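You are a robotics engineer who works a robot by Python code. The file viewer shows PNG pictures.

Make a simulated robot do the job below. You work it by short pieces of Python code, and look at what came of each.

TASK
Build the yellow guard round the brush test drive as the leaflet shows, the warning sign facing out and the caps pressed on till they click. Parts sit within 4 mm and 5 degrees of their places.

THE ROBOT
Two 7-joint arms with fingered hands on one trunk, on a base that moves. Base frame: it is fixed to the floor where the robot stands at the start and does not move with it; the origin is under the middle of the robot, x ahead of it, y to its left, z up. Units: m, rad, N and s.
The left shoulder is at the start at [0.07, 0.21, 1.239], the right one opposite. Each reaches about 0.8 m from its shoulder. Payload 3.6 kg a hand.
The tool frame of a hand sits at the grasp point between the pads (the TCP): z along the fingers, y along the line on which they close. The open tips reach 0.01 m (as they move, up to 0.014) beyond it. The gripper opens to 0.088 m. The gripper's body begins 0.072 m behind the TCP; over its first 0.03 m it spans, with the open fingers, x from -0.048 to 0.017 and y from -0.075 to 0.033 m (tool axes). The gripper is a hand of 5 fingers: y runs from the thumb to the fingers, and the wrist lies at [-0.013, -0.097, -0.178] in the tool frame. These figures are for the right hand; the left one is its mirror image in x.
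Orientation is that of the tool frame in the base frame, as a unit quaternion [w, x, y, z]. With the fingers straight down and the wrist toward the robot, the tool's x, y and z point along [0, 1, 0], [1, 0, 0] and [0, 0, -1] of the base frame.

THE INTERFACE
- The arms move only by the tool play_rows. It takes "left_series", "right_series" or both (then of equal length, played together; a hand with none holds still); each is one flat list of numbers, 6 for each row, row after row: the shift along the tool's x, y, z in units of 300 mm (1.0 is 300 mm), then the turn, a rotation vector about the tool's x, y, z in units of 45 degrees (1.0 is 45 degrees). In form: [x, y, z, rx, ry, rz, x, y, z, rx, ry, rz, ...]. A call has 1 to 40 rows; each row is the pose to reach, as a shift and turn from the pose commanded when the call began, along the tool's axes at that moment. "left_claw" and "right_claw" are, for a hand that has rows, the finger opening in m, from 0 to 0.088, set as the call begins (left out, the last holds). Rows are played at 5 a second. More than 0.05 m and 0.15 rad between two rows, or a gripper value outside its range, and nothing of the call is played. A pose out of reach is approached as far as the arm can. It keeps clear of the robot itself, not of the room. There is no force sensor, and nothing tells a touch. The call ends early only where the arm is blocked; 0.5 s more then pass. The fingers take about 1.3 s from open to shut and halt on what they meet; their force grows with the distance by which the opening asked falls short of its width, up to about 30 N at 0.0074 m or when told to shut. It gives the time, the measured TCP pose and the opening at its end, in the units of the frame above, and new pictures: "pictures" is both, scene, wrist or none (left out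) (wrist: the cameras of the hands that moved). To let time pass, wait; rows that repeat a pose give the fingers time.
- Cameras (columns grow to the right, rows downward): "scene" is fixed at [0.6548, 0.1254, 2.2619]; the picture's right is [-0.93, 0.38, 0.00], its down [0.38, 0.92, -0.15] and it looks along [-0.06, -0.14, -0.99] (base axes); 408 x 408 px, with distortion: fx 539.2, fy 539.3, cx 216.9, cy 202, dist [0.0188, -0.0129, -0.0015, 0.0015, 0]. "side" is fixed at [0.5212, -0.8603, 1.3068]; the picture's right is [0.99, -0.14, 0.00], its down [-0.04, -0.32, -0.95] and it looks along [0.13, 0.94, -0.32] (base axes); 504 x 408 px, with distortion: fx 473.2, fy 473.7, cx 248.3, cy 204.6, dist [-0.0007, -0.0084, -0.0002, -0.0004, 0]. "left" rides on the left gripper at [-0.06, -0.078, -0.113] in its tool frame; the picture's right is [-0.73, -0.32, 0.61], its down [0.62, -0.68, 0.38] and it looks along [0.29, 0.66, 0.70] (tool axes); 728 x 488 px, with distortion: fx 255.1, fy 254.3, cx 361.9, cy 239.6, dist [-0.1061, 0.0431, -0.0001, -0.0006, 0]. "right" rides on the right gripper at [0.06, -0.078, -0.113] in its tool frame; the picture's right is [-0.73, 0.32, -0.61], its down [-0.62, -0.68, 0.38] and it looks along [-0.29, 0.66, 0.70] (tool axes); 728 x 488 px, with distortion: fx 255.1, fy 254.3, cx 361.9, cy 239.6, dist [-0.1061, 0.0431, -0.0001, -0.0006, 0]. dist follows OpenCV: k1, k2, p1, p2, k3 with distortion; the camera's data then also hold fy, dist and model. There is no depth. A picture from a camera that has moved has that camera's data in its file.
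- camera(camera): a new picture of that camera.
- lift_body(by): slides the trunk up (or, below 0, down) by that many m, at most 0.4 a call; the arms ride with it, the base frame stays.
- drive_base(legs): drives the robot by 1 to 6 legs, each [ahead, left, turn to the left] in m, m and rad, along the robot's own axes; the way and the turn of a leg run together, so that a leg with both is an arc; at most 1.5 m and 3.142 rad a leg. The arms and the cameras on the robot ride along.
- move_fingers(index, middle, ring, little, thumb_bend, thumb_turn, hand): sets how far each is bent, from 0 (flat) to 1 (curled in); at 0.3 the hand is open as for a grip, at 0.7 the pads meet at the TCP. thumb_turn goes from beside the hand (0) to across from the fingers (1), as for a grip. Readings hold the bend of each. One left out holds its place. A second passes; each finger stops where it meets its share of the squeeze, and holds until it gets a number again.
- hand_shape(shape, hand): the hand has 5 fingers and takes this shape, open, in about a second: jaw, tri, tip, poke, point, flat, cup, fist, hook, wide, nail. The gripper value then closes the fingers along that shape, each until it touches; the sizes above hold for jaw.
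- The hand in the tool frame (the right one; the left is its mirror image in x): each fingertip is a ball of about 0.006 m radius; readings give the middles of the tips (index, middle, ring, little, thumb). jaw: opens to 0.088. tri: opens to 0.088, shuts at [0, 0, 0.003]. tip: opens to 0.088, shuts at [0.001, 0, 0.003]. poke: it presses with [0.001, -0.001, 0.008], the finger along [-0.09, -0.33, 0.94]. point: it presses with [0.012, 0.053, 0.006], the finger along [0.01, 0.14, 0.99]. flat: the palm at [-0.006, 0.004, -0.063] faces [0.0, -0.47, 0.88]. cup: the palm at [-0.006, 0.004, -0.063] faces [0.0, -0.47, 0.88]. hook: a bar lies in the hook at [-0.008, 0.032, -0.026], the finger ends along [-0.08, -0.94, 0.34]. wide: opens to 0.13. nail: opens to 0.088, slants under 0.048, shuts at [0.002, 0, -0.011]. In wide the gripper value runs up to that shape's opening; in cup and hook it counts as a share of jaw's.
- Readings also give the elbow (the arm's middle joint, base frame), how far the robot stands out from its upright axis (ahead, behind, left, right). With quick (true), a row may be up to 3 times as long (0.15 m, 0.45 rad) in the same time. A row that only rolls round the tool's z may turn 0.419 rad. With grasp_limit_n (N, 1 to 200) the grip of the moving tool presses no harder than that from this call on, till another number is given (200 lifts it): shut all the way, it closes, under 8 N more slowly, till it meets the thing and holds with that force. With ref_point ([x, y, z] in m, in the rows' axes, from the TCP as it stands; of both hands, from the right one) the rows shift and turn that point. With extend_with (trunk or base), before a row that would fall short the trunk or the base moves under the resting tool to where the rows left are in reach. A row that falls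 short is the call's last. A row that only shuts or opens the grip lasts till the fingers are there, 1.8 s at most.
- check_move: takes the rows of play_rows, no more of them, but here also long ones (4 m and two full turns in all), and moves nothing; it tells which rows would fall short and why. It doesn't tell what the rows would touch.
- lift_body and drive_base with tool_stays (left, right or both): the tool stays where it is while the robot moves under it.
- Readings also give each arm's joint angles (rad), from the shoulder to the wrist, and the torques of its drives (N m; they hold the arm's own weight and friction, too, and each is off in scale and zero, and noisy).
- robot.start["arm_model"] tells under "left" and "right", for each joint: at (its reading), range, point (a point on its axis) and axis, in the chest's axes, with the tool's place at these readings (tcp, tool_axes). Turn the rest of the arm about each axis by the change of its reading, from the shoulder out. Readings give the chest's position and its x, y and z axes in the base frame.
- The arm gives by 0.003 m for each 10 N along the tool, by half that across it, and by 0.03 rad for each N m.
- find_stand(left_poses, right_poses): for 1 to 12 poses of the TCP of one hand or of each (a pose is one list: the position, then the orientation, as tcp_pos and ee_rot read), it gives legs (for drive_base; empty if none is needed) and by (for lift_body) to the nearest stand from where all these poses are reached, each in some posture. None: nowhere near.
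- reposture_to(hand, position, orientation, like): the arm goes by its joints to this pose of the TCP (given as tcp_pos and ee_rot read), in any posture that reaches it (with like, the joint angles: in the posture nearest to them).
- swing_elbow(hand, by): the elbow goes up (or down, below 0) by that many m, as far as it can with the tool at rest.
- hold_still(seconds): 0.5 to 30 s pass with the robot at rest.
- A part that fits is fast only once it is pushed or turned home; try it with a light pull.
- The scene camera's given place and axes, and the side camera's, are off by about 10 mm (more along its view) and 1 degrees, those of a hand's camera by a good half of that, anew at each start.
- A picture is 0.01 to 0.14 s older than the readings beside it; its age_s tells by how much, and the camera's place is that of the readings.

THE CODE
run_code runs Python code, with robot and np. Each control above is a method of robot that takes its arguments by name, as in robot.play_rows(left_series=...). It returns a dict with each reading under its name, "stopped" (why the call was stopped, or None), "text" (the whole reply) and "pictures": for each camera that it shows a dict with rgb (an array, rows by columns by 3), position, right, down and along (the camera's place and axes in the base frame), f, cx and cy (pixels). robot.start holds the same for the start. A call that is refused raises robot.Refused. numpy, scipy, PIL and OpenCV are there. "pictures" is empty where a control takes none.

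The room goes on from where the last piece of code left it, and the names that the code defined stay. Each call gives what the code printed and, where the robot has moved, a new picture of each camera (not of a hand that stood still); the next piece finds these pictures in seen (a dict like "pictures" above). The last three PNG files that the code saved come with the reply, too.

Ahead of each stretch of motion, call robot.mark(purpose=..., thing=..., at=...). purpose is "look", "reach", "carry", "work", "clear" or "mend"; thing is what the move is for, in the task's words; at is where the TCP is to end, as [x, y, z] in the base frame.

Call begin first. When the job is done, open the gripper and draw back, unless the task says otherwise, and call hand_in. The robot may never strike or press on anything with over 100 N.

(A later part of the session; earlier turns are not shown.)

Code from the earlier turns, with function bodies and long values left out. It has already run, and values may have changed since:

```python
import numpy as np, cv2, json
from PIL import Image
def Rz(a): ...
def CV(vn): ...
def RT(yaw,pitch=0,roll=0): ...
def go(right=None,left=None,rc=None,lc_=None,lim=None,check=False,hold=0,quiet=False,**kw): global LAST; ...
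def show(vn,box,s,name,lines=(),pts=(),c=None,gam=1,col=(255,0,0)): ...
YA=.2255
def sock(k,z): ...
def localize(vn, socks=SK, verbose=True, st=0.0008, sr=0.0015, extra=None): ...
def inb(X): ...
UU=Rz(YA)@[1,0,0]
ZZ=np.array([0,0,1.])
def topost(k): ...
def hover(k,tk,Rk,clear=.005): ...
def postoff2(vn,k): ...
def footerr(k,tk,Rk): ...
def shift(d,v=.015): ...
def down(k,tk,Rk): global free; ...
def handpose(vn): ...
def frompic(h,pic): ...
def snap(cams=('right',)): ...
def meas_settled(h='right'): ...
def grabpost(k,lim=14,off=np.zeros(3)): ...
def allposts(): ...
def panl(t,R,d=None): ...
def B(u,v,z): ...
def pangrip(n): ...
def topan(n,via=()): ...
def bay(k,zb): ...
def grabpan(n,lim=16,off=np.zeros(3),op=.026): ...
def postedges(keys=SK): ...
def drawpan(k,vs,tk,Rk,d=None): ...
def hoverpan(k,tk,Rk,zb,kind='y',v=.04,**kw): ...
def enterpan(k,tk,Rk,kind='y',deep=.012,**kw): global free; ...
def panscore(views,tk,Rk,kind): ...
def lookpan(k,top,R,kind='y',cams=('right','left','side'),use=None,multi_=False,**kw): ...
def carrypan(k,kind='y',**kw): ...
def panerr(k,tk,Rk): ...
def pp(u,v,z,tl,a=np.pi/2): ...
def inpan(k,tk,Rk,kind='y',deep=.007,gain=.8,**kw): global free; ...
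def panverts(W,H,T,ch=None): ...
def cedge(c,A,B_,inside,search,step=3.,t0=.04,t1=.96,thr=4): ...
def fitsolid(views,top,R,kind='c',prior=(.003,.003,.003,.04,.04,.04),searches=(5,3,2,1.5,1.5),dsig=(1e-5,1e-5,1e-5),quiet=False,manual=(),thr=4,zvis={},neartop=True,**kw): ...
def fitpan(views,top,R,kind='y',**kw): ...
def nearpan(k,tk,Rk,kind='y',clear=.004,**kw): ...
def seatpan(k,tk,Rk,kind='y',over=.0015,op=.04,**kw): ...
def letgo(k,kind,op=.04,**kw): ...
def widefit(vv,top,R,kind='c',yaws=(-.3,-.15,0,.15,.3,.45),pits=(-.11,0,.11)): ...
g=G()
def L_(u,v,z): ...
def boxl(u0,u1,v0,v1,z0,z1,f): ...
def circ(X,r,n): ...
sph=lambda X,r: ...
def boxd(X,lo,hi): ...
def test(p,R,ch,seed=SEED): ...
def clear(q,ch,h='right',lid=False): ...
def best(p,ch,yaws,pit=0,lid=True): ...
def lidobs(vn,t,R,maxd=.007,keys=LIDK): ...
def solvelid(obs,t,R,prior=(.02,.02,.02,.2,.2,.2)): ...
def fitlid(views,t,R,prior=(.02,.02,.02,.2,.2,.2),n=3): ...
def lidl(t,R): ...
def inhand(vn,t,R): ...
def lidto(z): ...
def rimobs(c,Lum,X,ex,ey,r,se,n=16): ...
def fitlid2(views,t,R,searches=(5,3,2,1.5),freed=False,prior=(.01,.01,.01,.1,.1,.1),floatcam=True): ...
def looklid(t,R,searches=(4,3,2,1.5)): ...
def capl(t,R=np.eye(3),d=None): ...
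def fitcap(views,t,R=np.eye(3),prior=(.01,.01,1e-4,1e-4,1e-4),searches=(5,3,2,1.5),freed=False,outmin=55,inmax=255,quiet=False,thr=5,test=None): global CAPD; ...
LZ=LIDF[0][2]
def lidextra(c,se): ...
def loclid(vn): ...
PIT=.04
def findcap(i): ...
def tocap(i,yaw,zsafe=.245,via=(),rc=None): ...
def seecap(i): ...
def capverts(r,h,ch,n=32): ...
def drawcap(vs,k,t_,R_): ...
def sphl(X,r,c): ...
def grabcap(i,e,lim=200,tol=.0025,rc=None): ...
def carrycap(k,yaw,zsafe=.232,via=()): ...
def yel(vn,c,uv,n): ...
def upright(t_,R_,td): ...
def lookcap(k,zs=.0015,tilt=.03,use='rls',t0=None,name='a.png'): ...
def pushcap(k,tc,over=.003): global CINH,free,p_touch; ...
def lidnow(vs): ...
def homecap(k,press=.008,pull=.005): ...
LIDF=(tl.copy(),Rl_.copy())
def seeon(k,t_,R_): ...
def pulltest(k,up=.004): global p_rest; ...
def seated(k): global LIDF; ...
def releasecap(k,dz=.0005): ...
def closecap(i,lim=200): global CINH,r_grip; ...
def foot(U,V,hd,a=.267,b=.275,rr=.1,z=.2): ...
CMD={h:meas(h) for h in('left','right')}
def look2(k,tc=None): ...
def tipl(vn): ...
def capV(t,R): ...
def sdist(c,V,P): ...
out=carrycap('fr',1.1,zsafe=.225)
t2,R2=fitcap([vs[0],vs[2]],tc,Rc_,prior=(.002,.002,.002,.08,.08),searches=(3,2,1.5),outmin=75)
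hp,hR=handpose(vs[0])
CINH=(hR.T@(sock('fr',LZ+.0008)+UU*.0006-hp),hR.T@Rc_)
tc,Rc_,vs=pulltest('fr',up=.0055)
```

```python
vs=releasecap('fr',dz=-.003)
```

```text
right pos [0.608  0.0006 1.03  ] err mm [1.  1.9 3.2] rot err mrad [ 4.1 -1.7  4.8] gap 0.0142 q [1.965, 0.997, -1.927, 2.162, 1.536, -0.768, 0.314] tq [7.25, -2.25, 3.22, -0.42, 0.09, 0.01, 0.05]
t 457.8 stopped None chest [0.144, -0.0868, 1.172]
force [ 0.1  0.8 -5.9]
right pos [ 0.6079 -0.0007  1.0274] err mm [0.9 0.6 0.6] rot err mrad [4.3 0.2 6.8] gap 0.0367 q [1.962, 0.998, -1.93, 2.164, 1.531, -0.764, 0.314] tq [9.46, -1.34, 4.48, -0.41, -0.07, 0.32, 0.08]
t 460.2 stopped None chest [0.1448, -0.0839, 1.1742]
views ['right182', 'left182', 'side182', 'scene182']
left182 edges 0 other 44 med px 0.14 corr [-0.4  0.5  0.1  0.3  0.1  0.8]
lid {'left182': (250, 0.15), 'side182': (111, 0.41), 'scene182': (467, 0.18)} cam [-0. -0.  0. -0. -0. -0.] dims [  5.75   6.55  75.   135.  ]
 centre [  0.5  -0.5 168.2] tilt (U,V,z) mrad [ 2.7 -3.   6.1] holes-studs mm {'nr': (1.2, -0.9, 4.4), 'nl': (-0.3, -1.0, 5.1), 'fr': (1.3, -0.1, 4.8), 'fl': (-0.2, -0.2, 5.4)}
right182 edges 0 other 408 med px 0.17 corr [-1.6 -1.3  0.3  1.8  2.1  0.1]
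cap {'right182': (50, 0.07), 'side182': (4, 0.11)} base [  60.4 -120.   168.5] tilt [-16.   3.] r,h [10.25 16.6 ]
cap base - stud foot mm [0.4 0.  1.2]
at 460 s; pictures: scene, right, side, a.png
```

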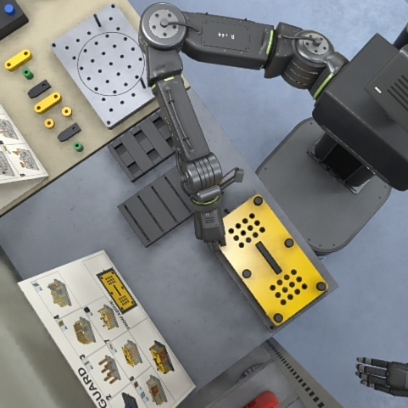

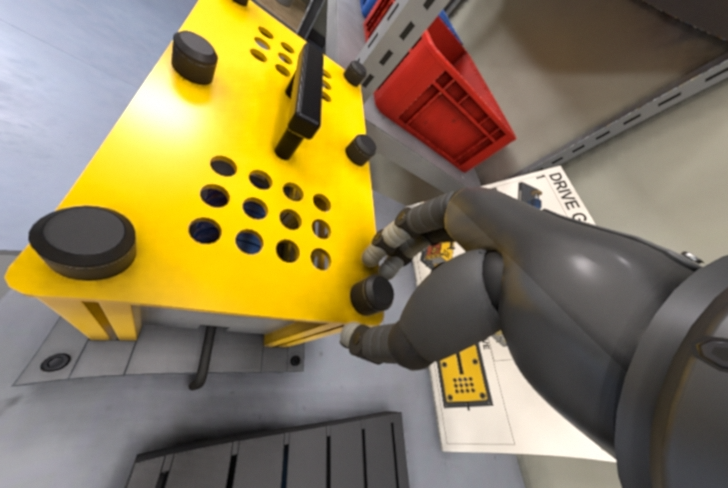

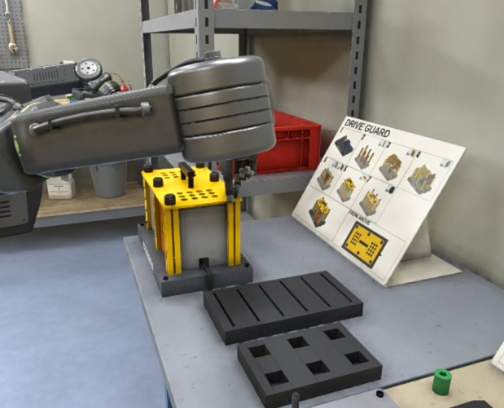

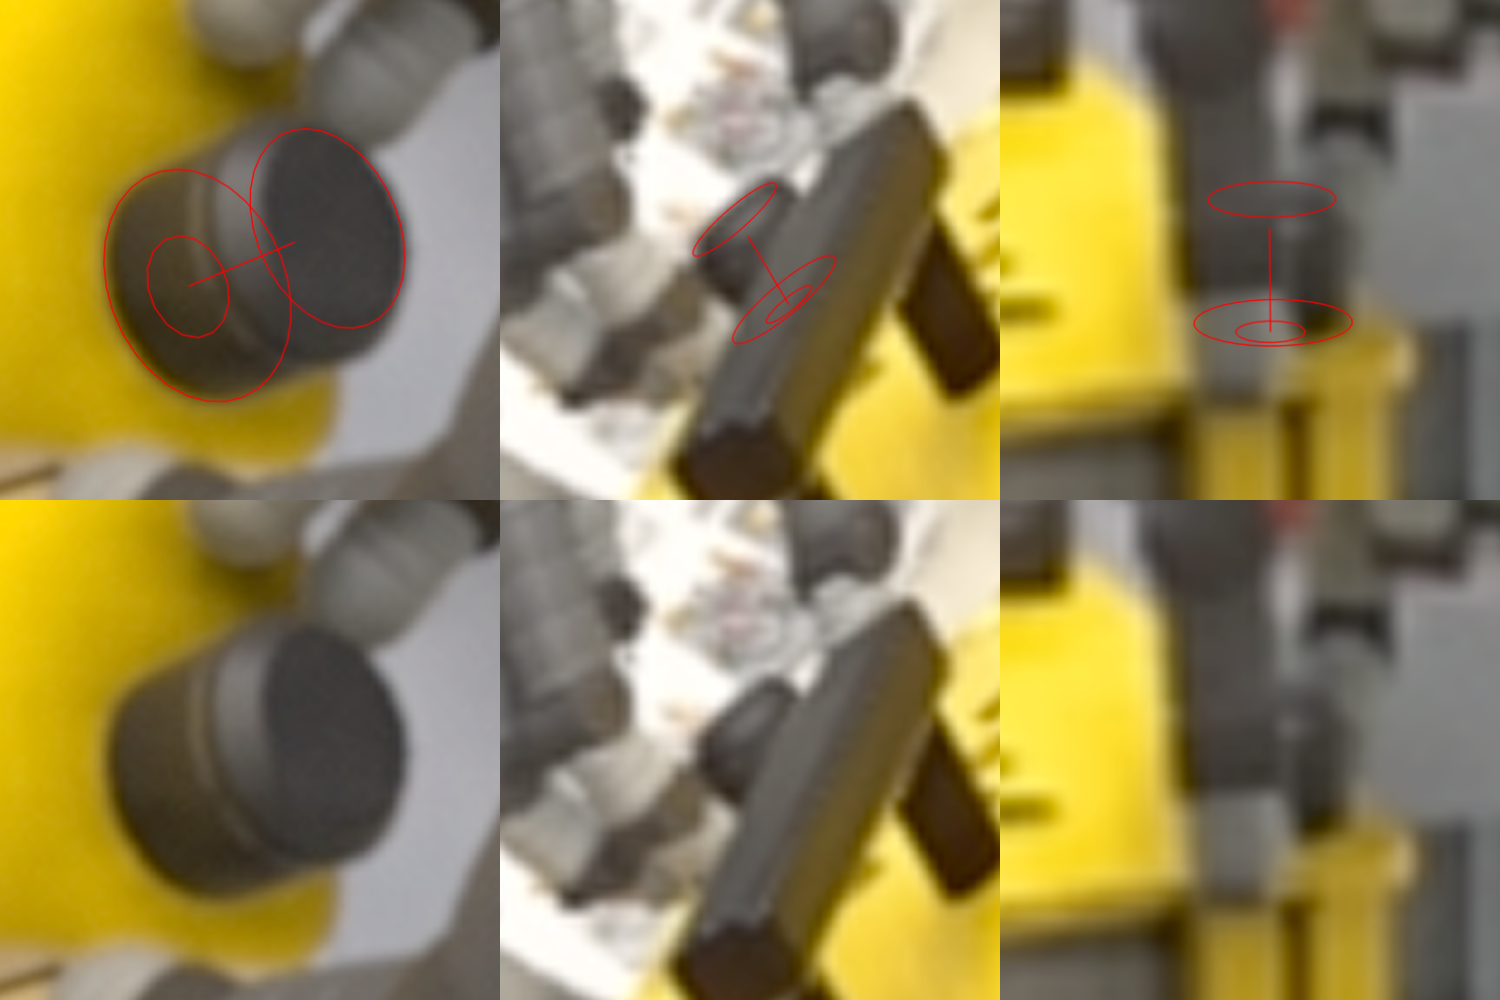

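```python
p0,R_=CMD['right']; Rn=RT(YA+0.8,PIT); pe=B(.02,-.29,.30)
w1=[(p0+ZZ*.055,R_,.1)]
r=go(right=w1+[(pe,Rn,.18)],check=True)
if 'every row is in reach' in r['text']:
    robot.mark(purpose='clear',thing='guard',at=pe.tolist())
    go(right=w1)
    go(right=[(pe,Rn,.18)],rc=.088)
```

```text
10 rows every row is in reach
right fingertips at the last pose, as now bent (base frame): [[0.613, -0.15, 1.15], [0.626, -0.158, 1.15], [0.622, -0.192, 1.198], [0.629, -0.199, 1.203], [0.595, -0.196, 1.149]]
right pos [ 0.6074 -0.0004  1.0806] err mm [ 0.4  0.9 -1.2] rot err mrad [0.4 0.8 4.8] gap 0.0365 q [2.063, 0.995, -1.868, 2.129, 1.698, -0.862, 0.253] tq [10.23, -2.06, 4.88, -1.14, 0.02, 0.46, 0.12]
t 461.6 stopped None chest [0.144, -0.0857, 1.1739]
right pos [ 0.6075 -0.1734  1.1522] err mm [1.1 1.6 0.6] rot err mrad [-0.3  0.9 -1.4] gap 0.0831 q [2.264, 1.525, -1.695, 2.258, 1.834, -1.307, 0.213] tq [5.26, -3.95, 4.19, -0.99, -0.08, 0.48, 0.12]
t 463.8 stopped None chest [0.1443, -0.086, 1.1752]
at 464 s; pictures: scene, right, side
```

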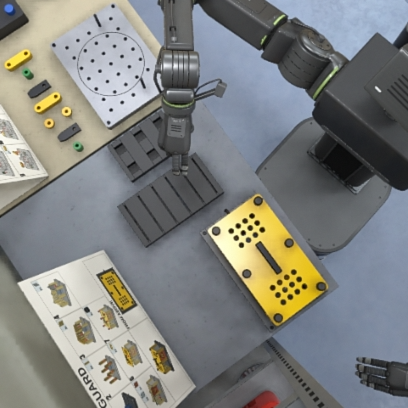

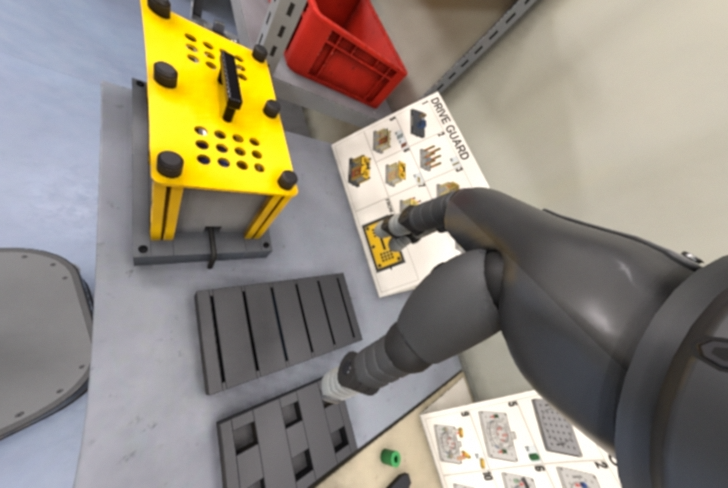

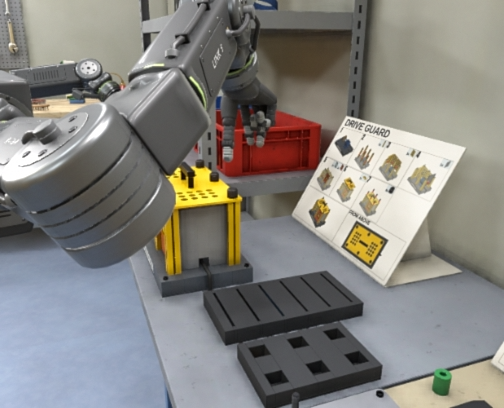

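```python
vs=snap(('right','left','side','scene'))
for v in vs[:2]:
    try: localize(v,socks=[],extra=postedges())
    except Exception as ex: print(v,repr(ex))
tl,Rl_,x=fitlid2(vs,*LIDF,searches=(3,2,1.5))
for v in vs[:2]: loclid(v)
for k in ('nr','nm','nl','fl','fm','fr'):
    t_,R_=fitcap(vs,sock(k,LZ+.0007),prior=(.001,.001,.002,.05,.05),searches=(3,2,1.5),outmin=75)
    print(k,np.round(Rz(-YA)@(t_-sock(k,LZ))*1e3,1),np.round(np.degrees(np.arccos(R_[2,2])),1))
a=show(vs[1],(370,0,640,290),4,'f1.png'); b=show(vs[0],(110,0,330,280),4,'f2.png')
ims=[show(v,(135,150,265,305),5,None) for v in ('side168','side176',vs[2])]
Image.fromarray(np.hstack(ims)).save('f3.png')
```

```text
views ['right183', 'left183', 'side183', 'scene183']
right183 edges 0 other 36 med px 0.26 corr [-0.5 -0.7 -0.1 -0.  -0.3  1.2]
left183 edges 0 other 45 med px 0.19 corr [-0.4  0.5  0.1  0.4  0.1  0.8]
lid {'right183': (474, 0.48), 'left183': (246, 0.15), 'side183': (89, 0.42), 'scene183': (474, 0.19)} cam [ 0.  -0.3 -0.  -0.4 -0.1 -0.4] dims [  5.75   6.55  75.   135.  ]
 centre [  0.5  -0.6 168.3] tilt (U,V,z) mrad [ 3.3 -2.4  5.2] holes-studs mm {'nr': (1.1, -0.9, 4.5), 'nl': (-0.2, -1.0, 5.2), 'fr': (1.1, -0.2, 4.7), 'fl': (-0.2, -0.3, 5.5)}
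right183 edges 0 other 447 med px 0.45 corr [-1.  -0.7  1.   2.8  0.4  0. ]
left183 edges 0 other 239 med px 0.09 corr [-0.5  0.5  0.1  0.  -0.2  1.9]
cap {'right183': (60, 0.17), 'side183': (8, 0.19), 'scene183': (20, 0.16)} base [ -59.4 -119.4  167.8] tilt [18. -8.] r,h [10.25 16.6 ]
nr [0.6 0.6 0.5] 1.1
cap {'right183': (57, 0.25), 'left183': (50, 0.08), 'scene183': (21, 0.13)} base [-59.7  -0.6 169.3] tilt [-43.   1.] r,h [10.25 16.6 ]
nm [ 0.3 -0.6  2. ] 2.5
cap {'left183': (56, 0.09), 'scene183': (21, 0.16)} base [-59.7 120.  169.8] tilt [-27. -19.] r,h [10.25 16.6 ]
nl [0.3 0.  2.5] 1.9
cap {'right183': (37, 0.27), 'left183': (39, 0.09), 'side183': (21, 0.47), 'scene183': (21, 0.21)} base [ 60.5 119.8 169.9] tilt [-16.  -5.] r,h [10.25 16.6 ]
fl [ 0.5 -0.2  2.6] 1.0
cap {'right183': (39, 0.41), 'left183': (35, 0.12), 'side183': (24, 0.33), 'scene183': (20, 0.09)} base [ 60.2  -0.5 169.5] tilt [-24.  -7.] r,h [10.25 16.6 ]
fm [ 0.2 -0.5  2.2] 1.4
cap {'right183': (43, 0.38), 'left183': (19, 0.19), 'side183': (26, 0.18), 'scene183': (20, 0.14)} base [  60.3 -120.   168.9] tilt [-13.  -8.] r,h [10.25 16.6 ]
fr [0.3 0.  1.6] 0.9
at 464 s; pictures: f1.png, f2.png, f3.png
```

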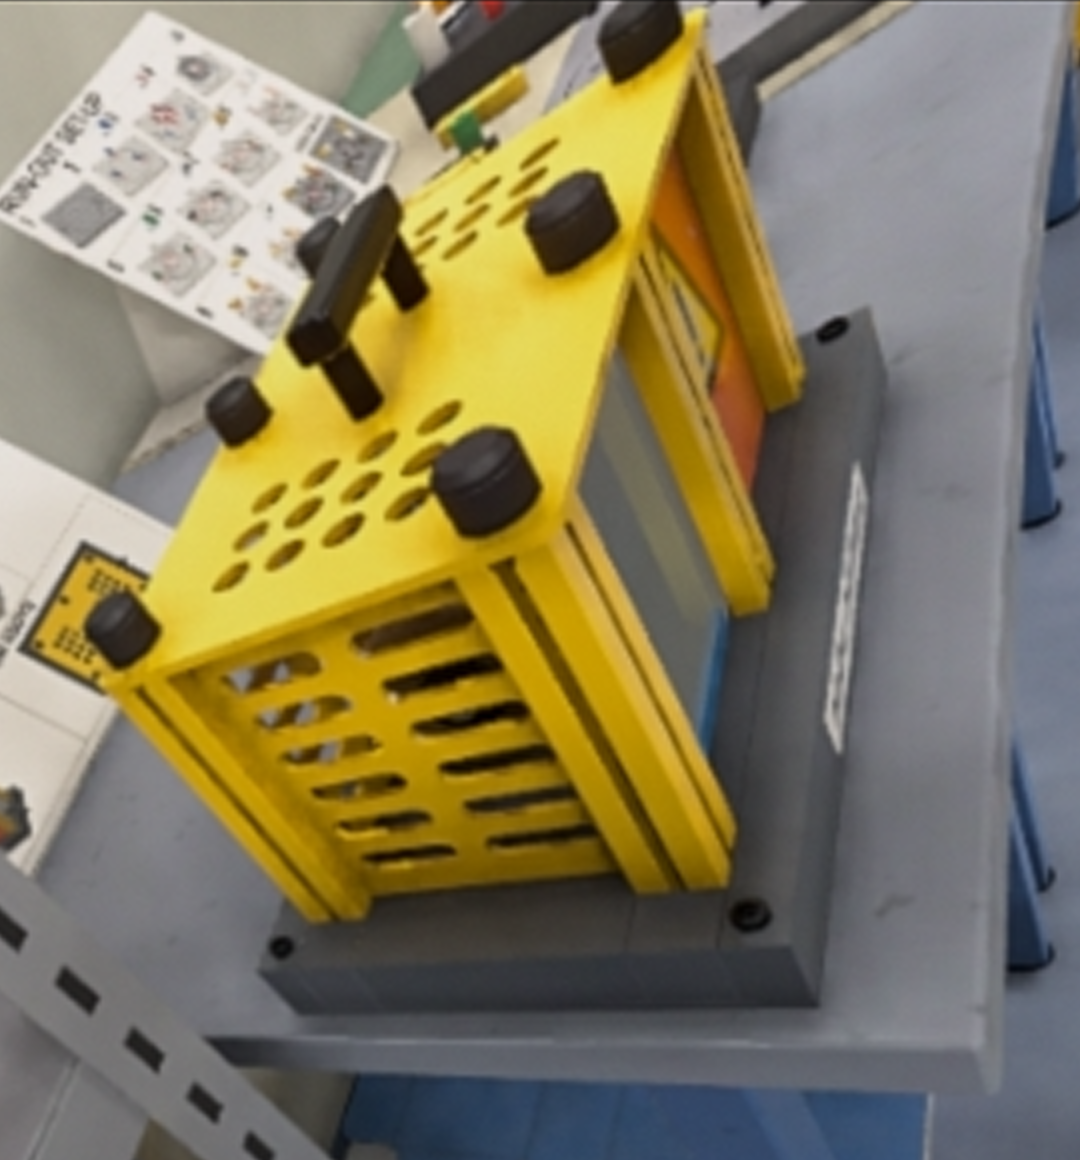

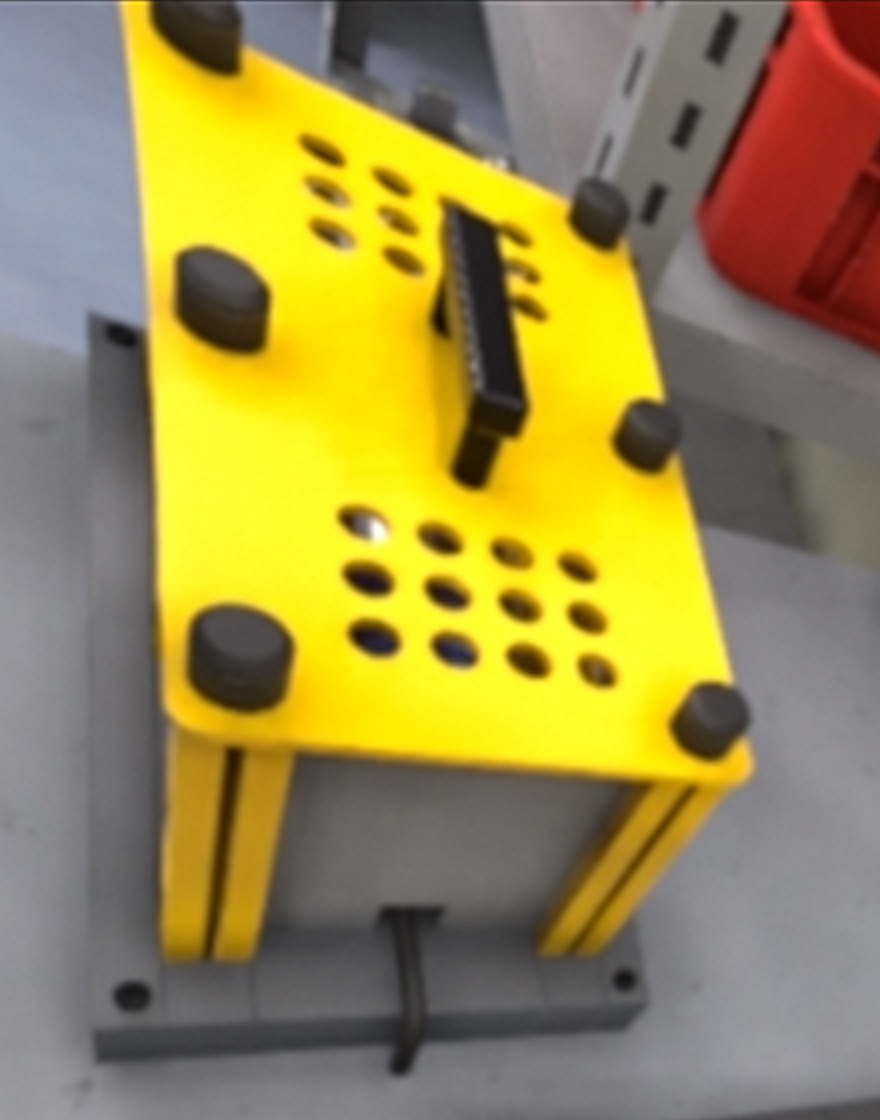

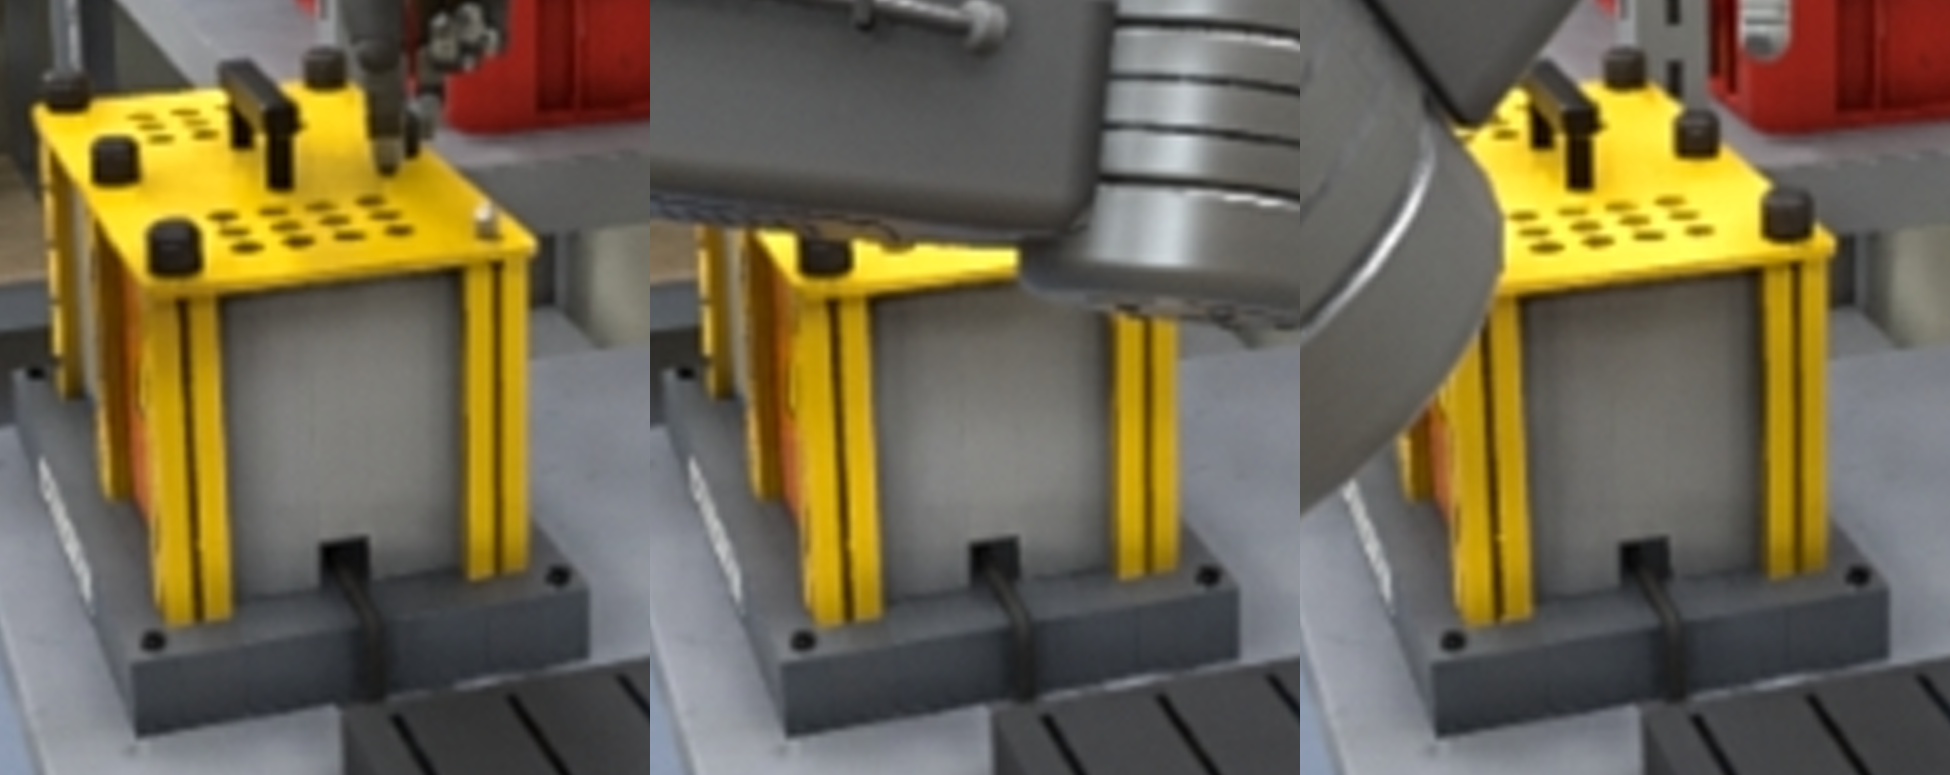

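```python
def gray(v): return cv2.cvtColor(CV(v)['rgb'],cv2.COLOR_RGB2GRAY).astype(np.float32)
def sh(a,b,box):
    x0,y0,x1,y1=box; A=gray(a); Bm=gray(b); W=np.array([[1,0,x0],[0,1,y0]],np.float32)
    cc,W=cv2.findTransformECC(A[y0:y1,x0:x1].copy(),Bm,W,cv2.MOTION_TRANSLATION,(3,100,1e-5),None,1); return np.round(W[:,2]-[x0,y0],2),round(cc,3)
P={'vents':(180,187,220,202),'lid edge':(180,199,244,212),'fl cap':(194,158,205,169),'handle':(184,168,197,190),'base':(160,272,255,296),'notch':(196,254,213,268)}
for ref in ('side156','side168'):
    for cur in ('side179','side182','side183'):
        o={}
        for n,bx in P.items():
            try: o[n]=sh(ref,cur,bx)
            except Exception: o[n]=None
        print(ref,cur,{n:(None if v is None else (v[0].tolist(),v[1])) for n,v in o.items()})
# left camera: the base's bolts as height reference
for v in ('left168','left179','left180','left182','left183'):
    print(v, inb(CV(v)['position']))
ims=[]
for v in ('left168','left183'):
    bl=[np.array([B(u,vv,g['bz']-g['tz']) for u,vv in q]) for q in ([(-.095,.15),(.095,.15)],)]
    ims.append(show(v,(420,100,620,270),4,None))
Image.fromarray(np.hstack(ims)).save('f4.png')
```

```text
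side156 side179 {'vents': ([0.22, -0.14], 0.768), 'lid edge': ([0.25, -0.32], 0.954), 'fl cap': ([0.69, -0.23], 0.915), 'handle': ([0.09, 0.11], 0.955), 'base': ([0.15, -0.2], 0.856), 'notch': ([-0.01, 0.11], 0.992)}
side156 side182 {'vents': ([0.11, -0.11], 0.78), 'lid edge': ([0.01, -0.37], 0.894), 'fl cap': ([0.76, -0.14], 0.656), 'handle': ([0.03, 0.14], 0.955), 'base': ([0.11, -0.18], 0.86), 'notch': ([-0.02, 0.09], 0.994)}
side156 side183 {'vents': ([0.15, -0.09], 0.868), 'lid edge': ([0.06, -0.16], 0.968), 'fl cap': ([0.66, -0.21], 0.916), 'handle': ([0.04, 0.1], 0.955), 'base': ([0.01, -0.21], 0.95), 'notch': ([0.05, -0.02], 0.995)}
side168 side179 {'vents': ([-0.06, 0.03], 0.907), 'lid edge': ([0.04, 0.02], 0.975), 'fl cap': ([-0.01, -0.09], 0.997), 'handle': ([-0.01, -0.1], 0.993), 'base': ([0.08, 0.06], 0.986), 'notch': ([-0.15, 0.06], 0.995)}
side168 side182 {'vents': ([-0.15, 0.04], 0.906), 'lid edge': ([-0.19, 0.0], 0.923), 'fl cap': ([0.09, -0.2], 0.82), 'handle': ([-0.09, -0.04], 0.991), 'base': ([0.06, 0.05], 0.982), 'notch': ([-0.15, 0.04], 0.996)}
side168 side183 {'vents': ([-0.14, 0.04], 0.909), 'lid edge': ([-0.13, 0.18], 0.977), 'fl cap': ([0.01, -0.05], 0.998), 'handle': ([-0.07, -0.08], 0.987), 'base': ([-0.04, 0.03], 0.94), 'notch': ([-0.11, -0.05], 0.992)}
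left168 [-165.8  350.4  303.5]
left179 [-165.4  350.2  304. ]
left180 [-166.2  350.2  303.9]
left182 [-165.7  350.1  304.5]
left183 [-165.4  349.5  304.8]
at 464 s; pictures: f4.png
```

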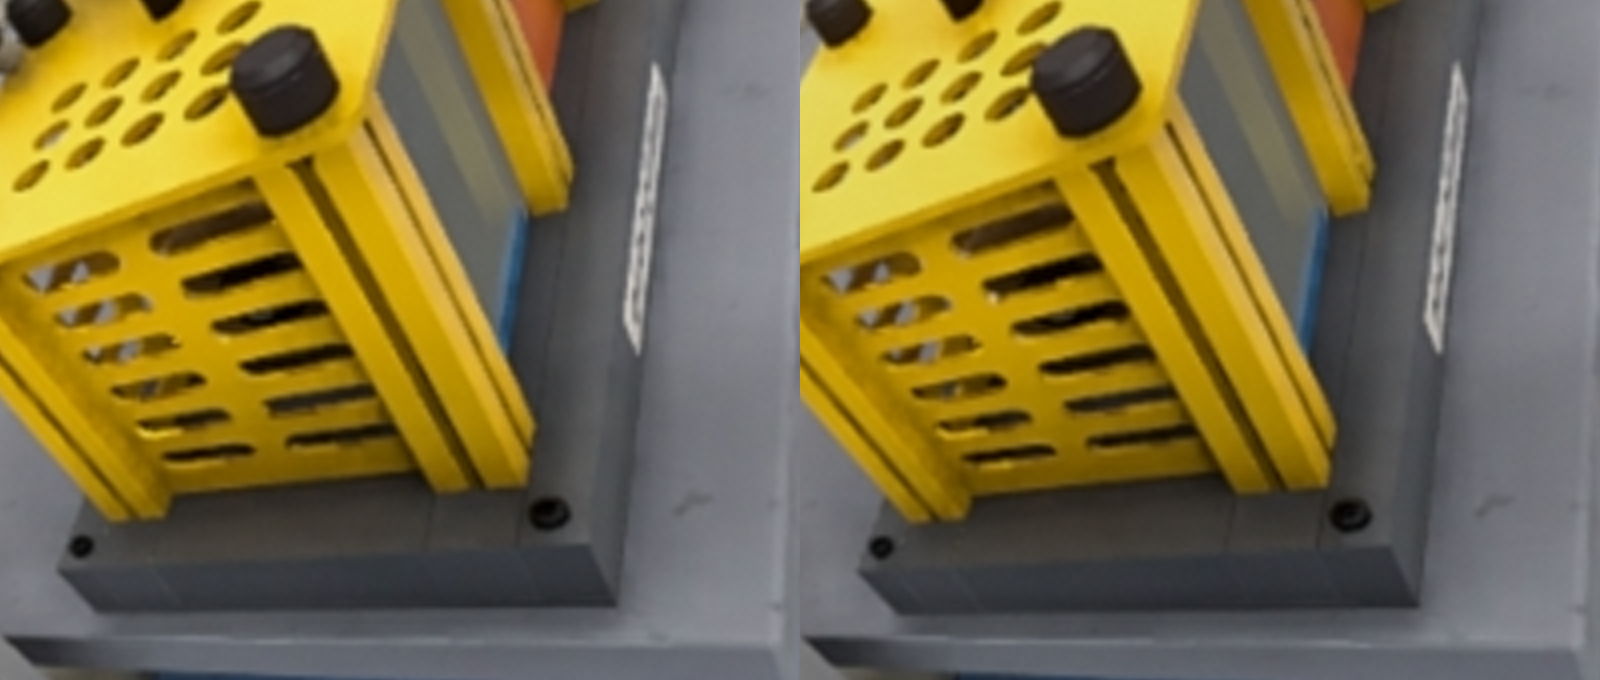

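```python
st=robot.start['pictures']
a=np.hstack([cv2.resize(st['scene']['rgb'],None,fx=2,fy=2,interpolation=cv2.INTER_CUBIC),cv2.resize(CV('scene183')['rgb'],None,fx=2,fy=2,interpolation=cv2.INTER_CUBIC)])
Image.fromarray(a).save('g1.png')
b=np.hstack([cv2.resize(st['side']['rgb'],None,fx=1.7,fy=1.7,interpolation=cv2.INTER_CUBIC),cv2.resize(CV('side183')['rgb'],None,fx=1.7,fy=1.7,interpolation=cv2.INTER_CUBIC)])
Image.fromarray(b).save('g2.png')
c=show('side183',(288,112,468,292),6,None); d=show('right183',(325,85,505,265),6,None)
Image.fromarray(np.hstack([c,np.rot90(d,1)])).save('g3.png')
```

```text
at 464 s; pictures: g1.png, g2.png
```

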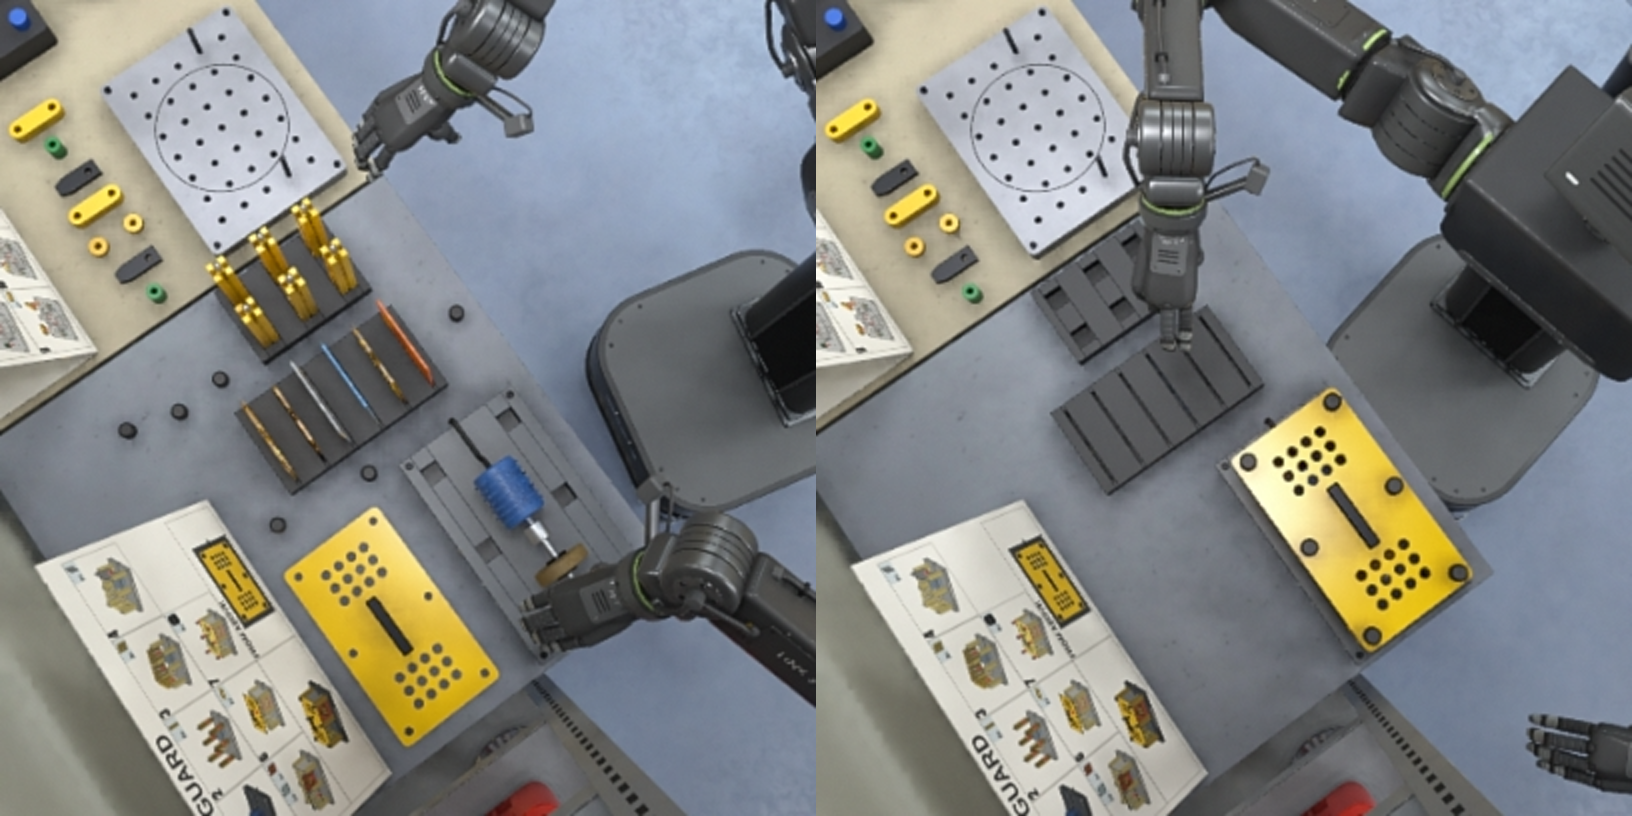

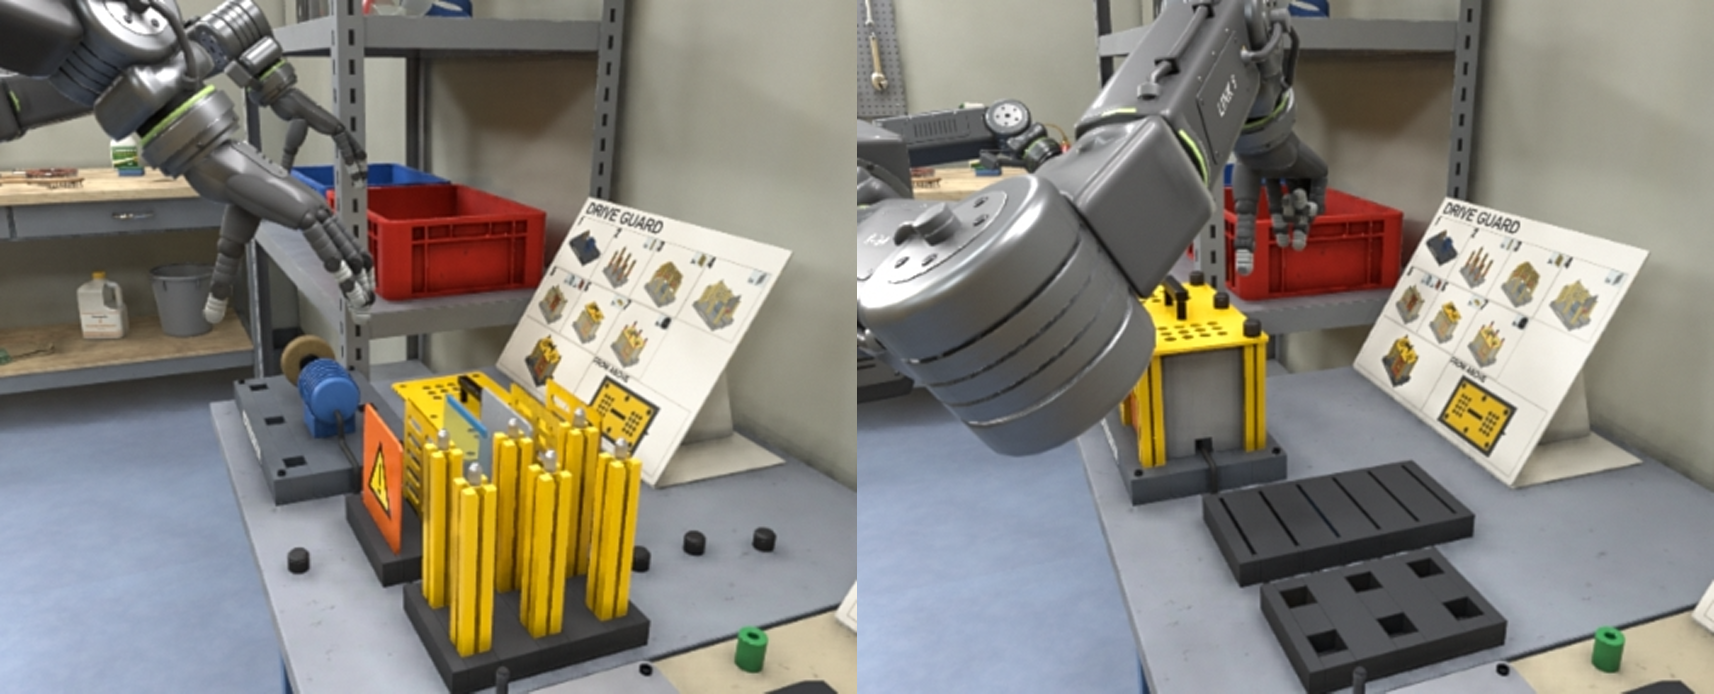

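```python
c=show('side183',(295,160,400,240),8,None); d=show('right183',(335,115,440,195),8,None)
Image.fromarray(np.ascontiguousarray(np.hstack([c,d]))).save('g4.png')
```

```text
at 464 s; pictures: g4.png
```

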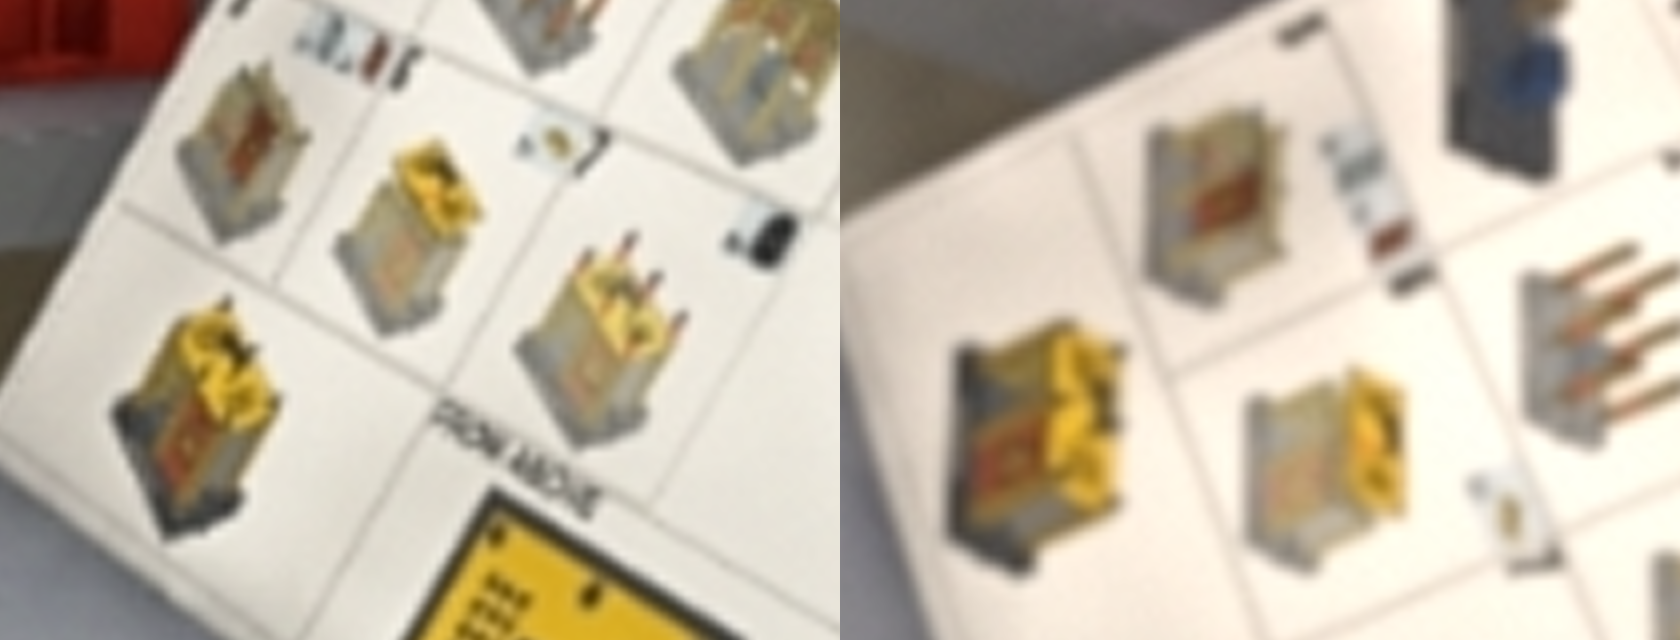

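Request:
hand_in()

```text
Handed in.
```

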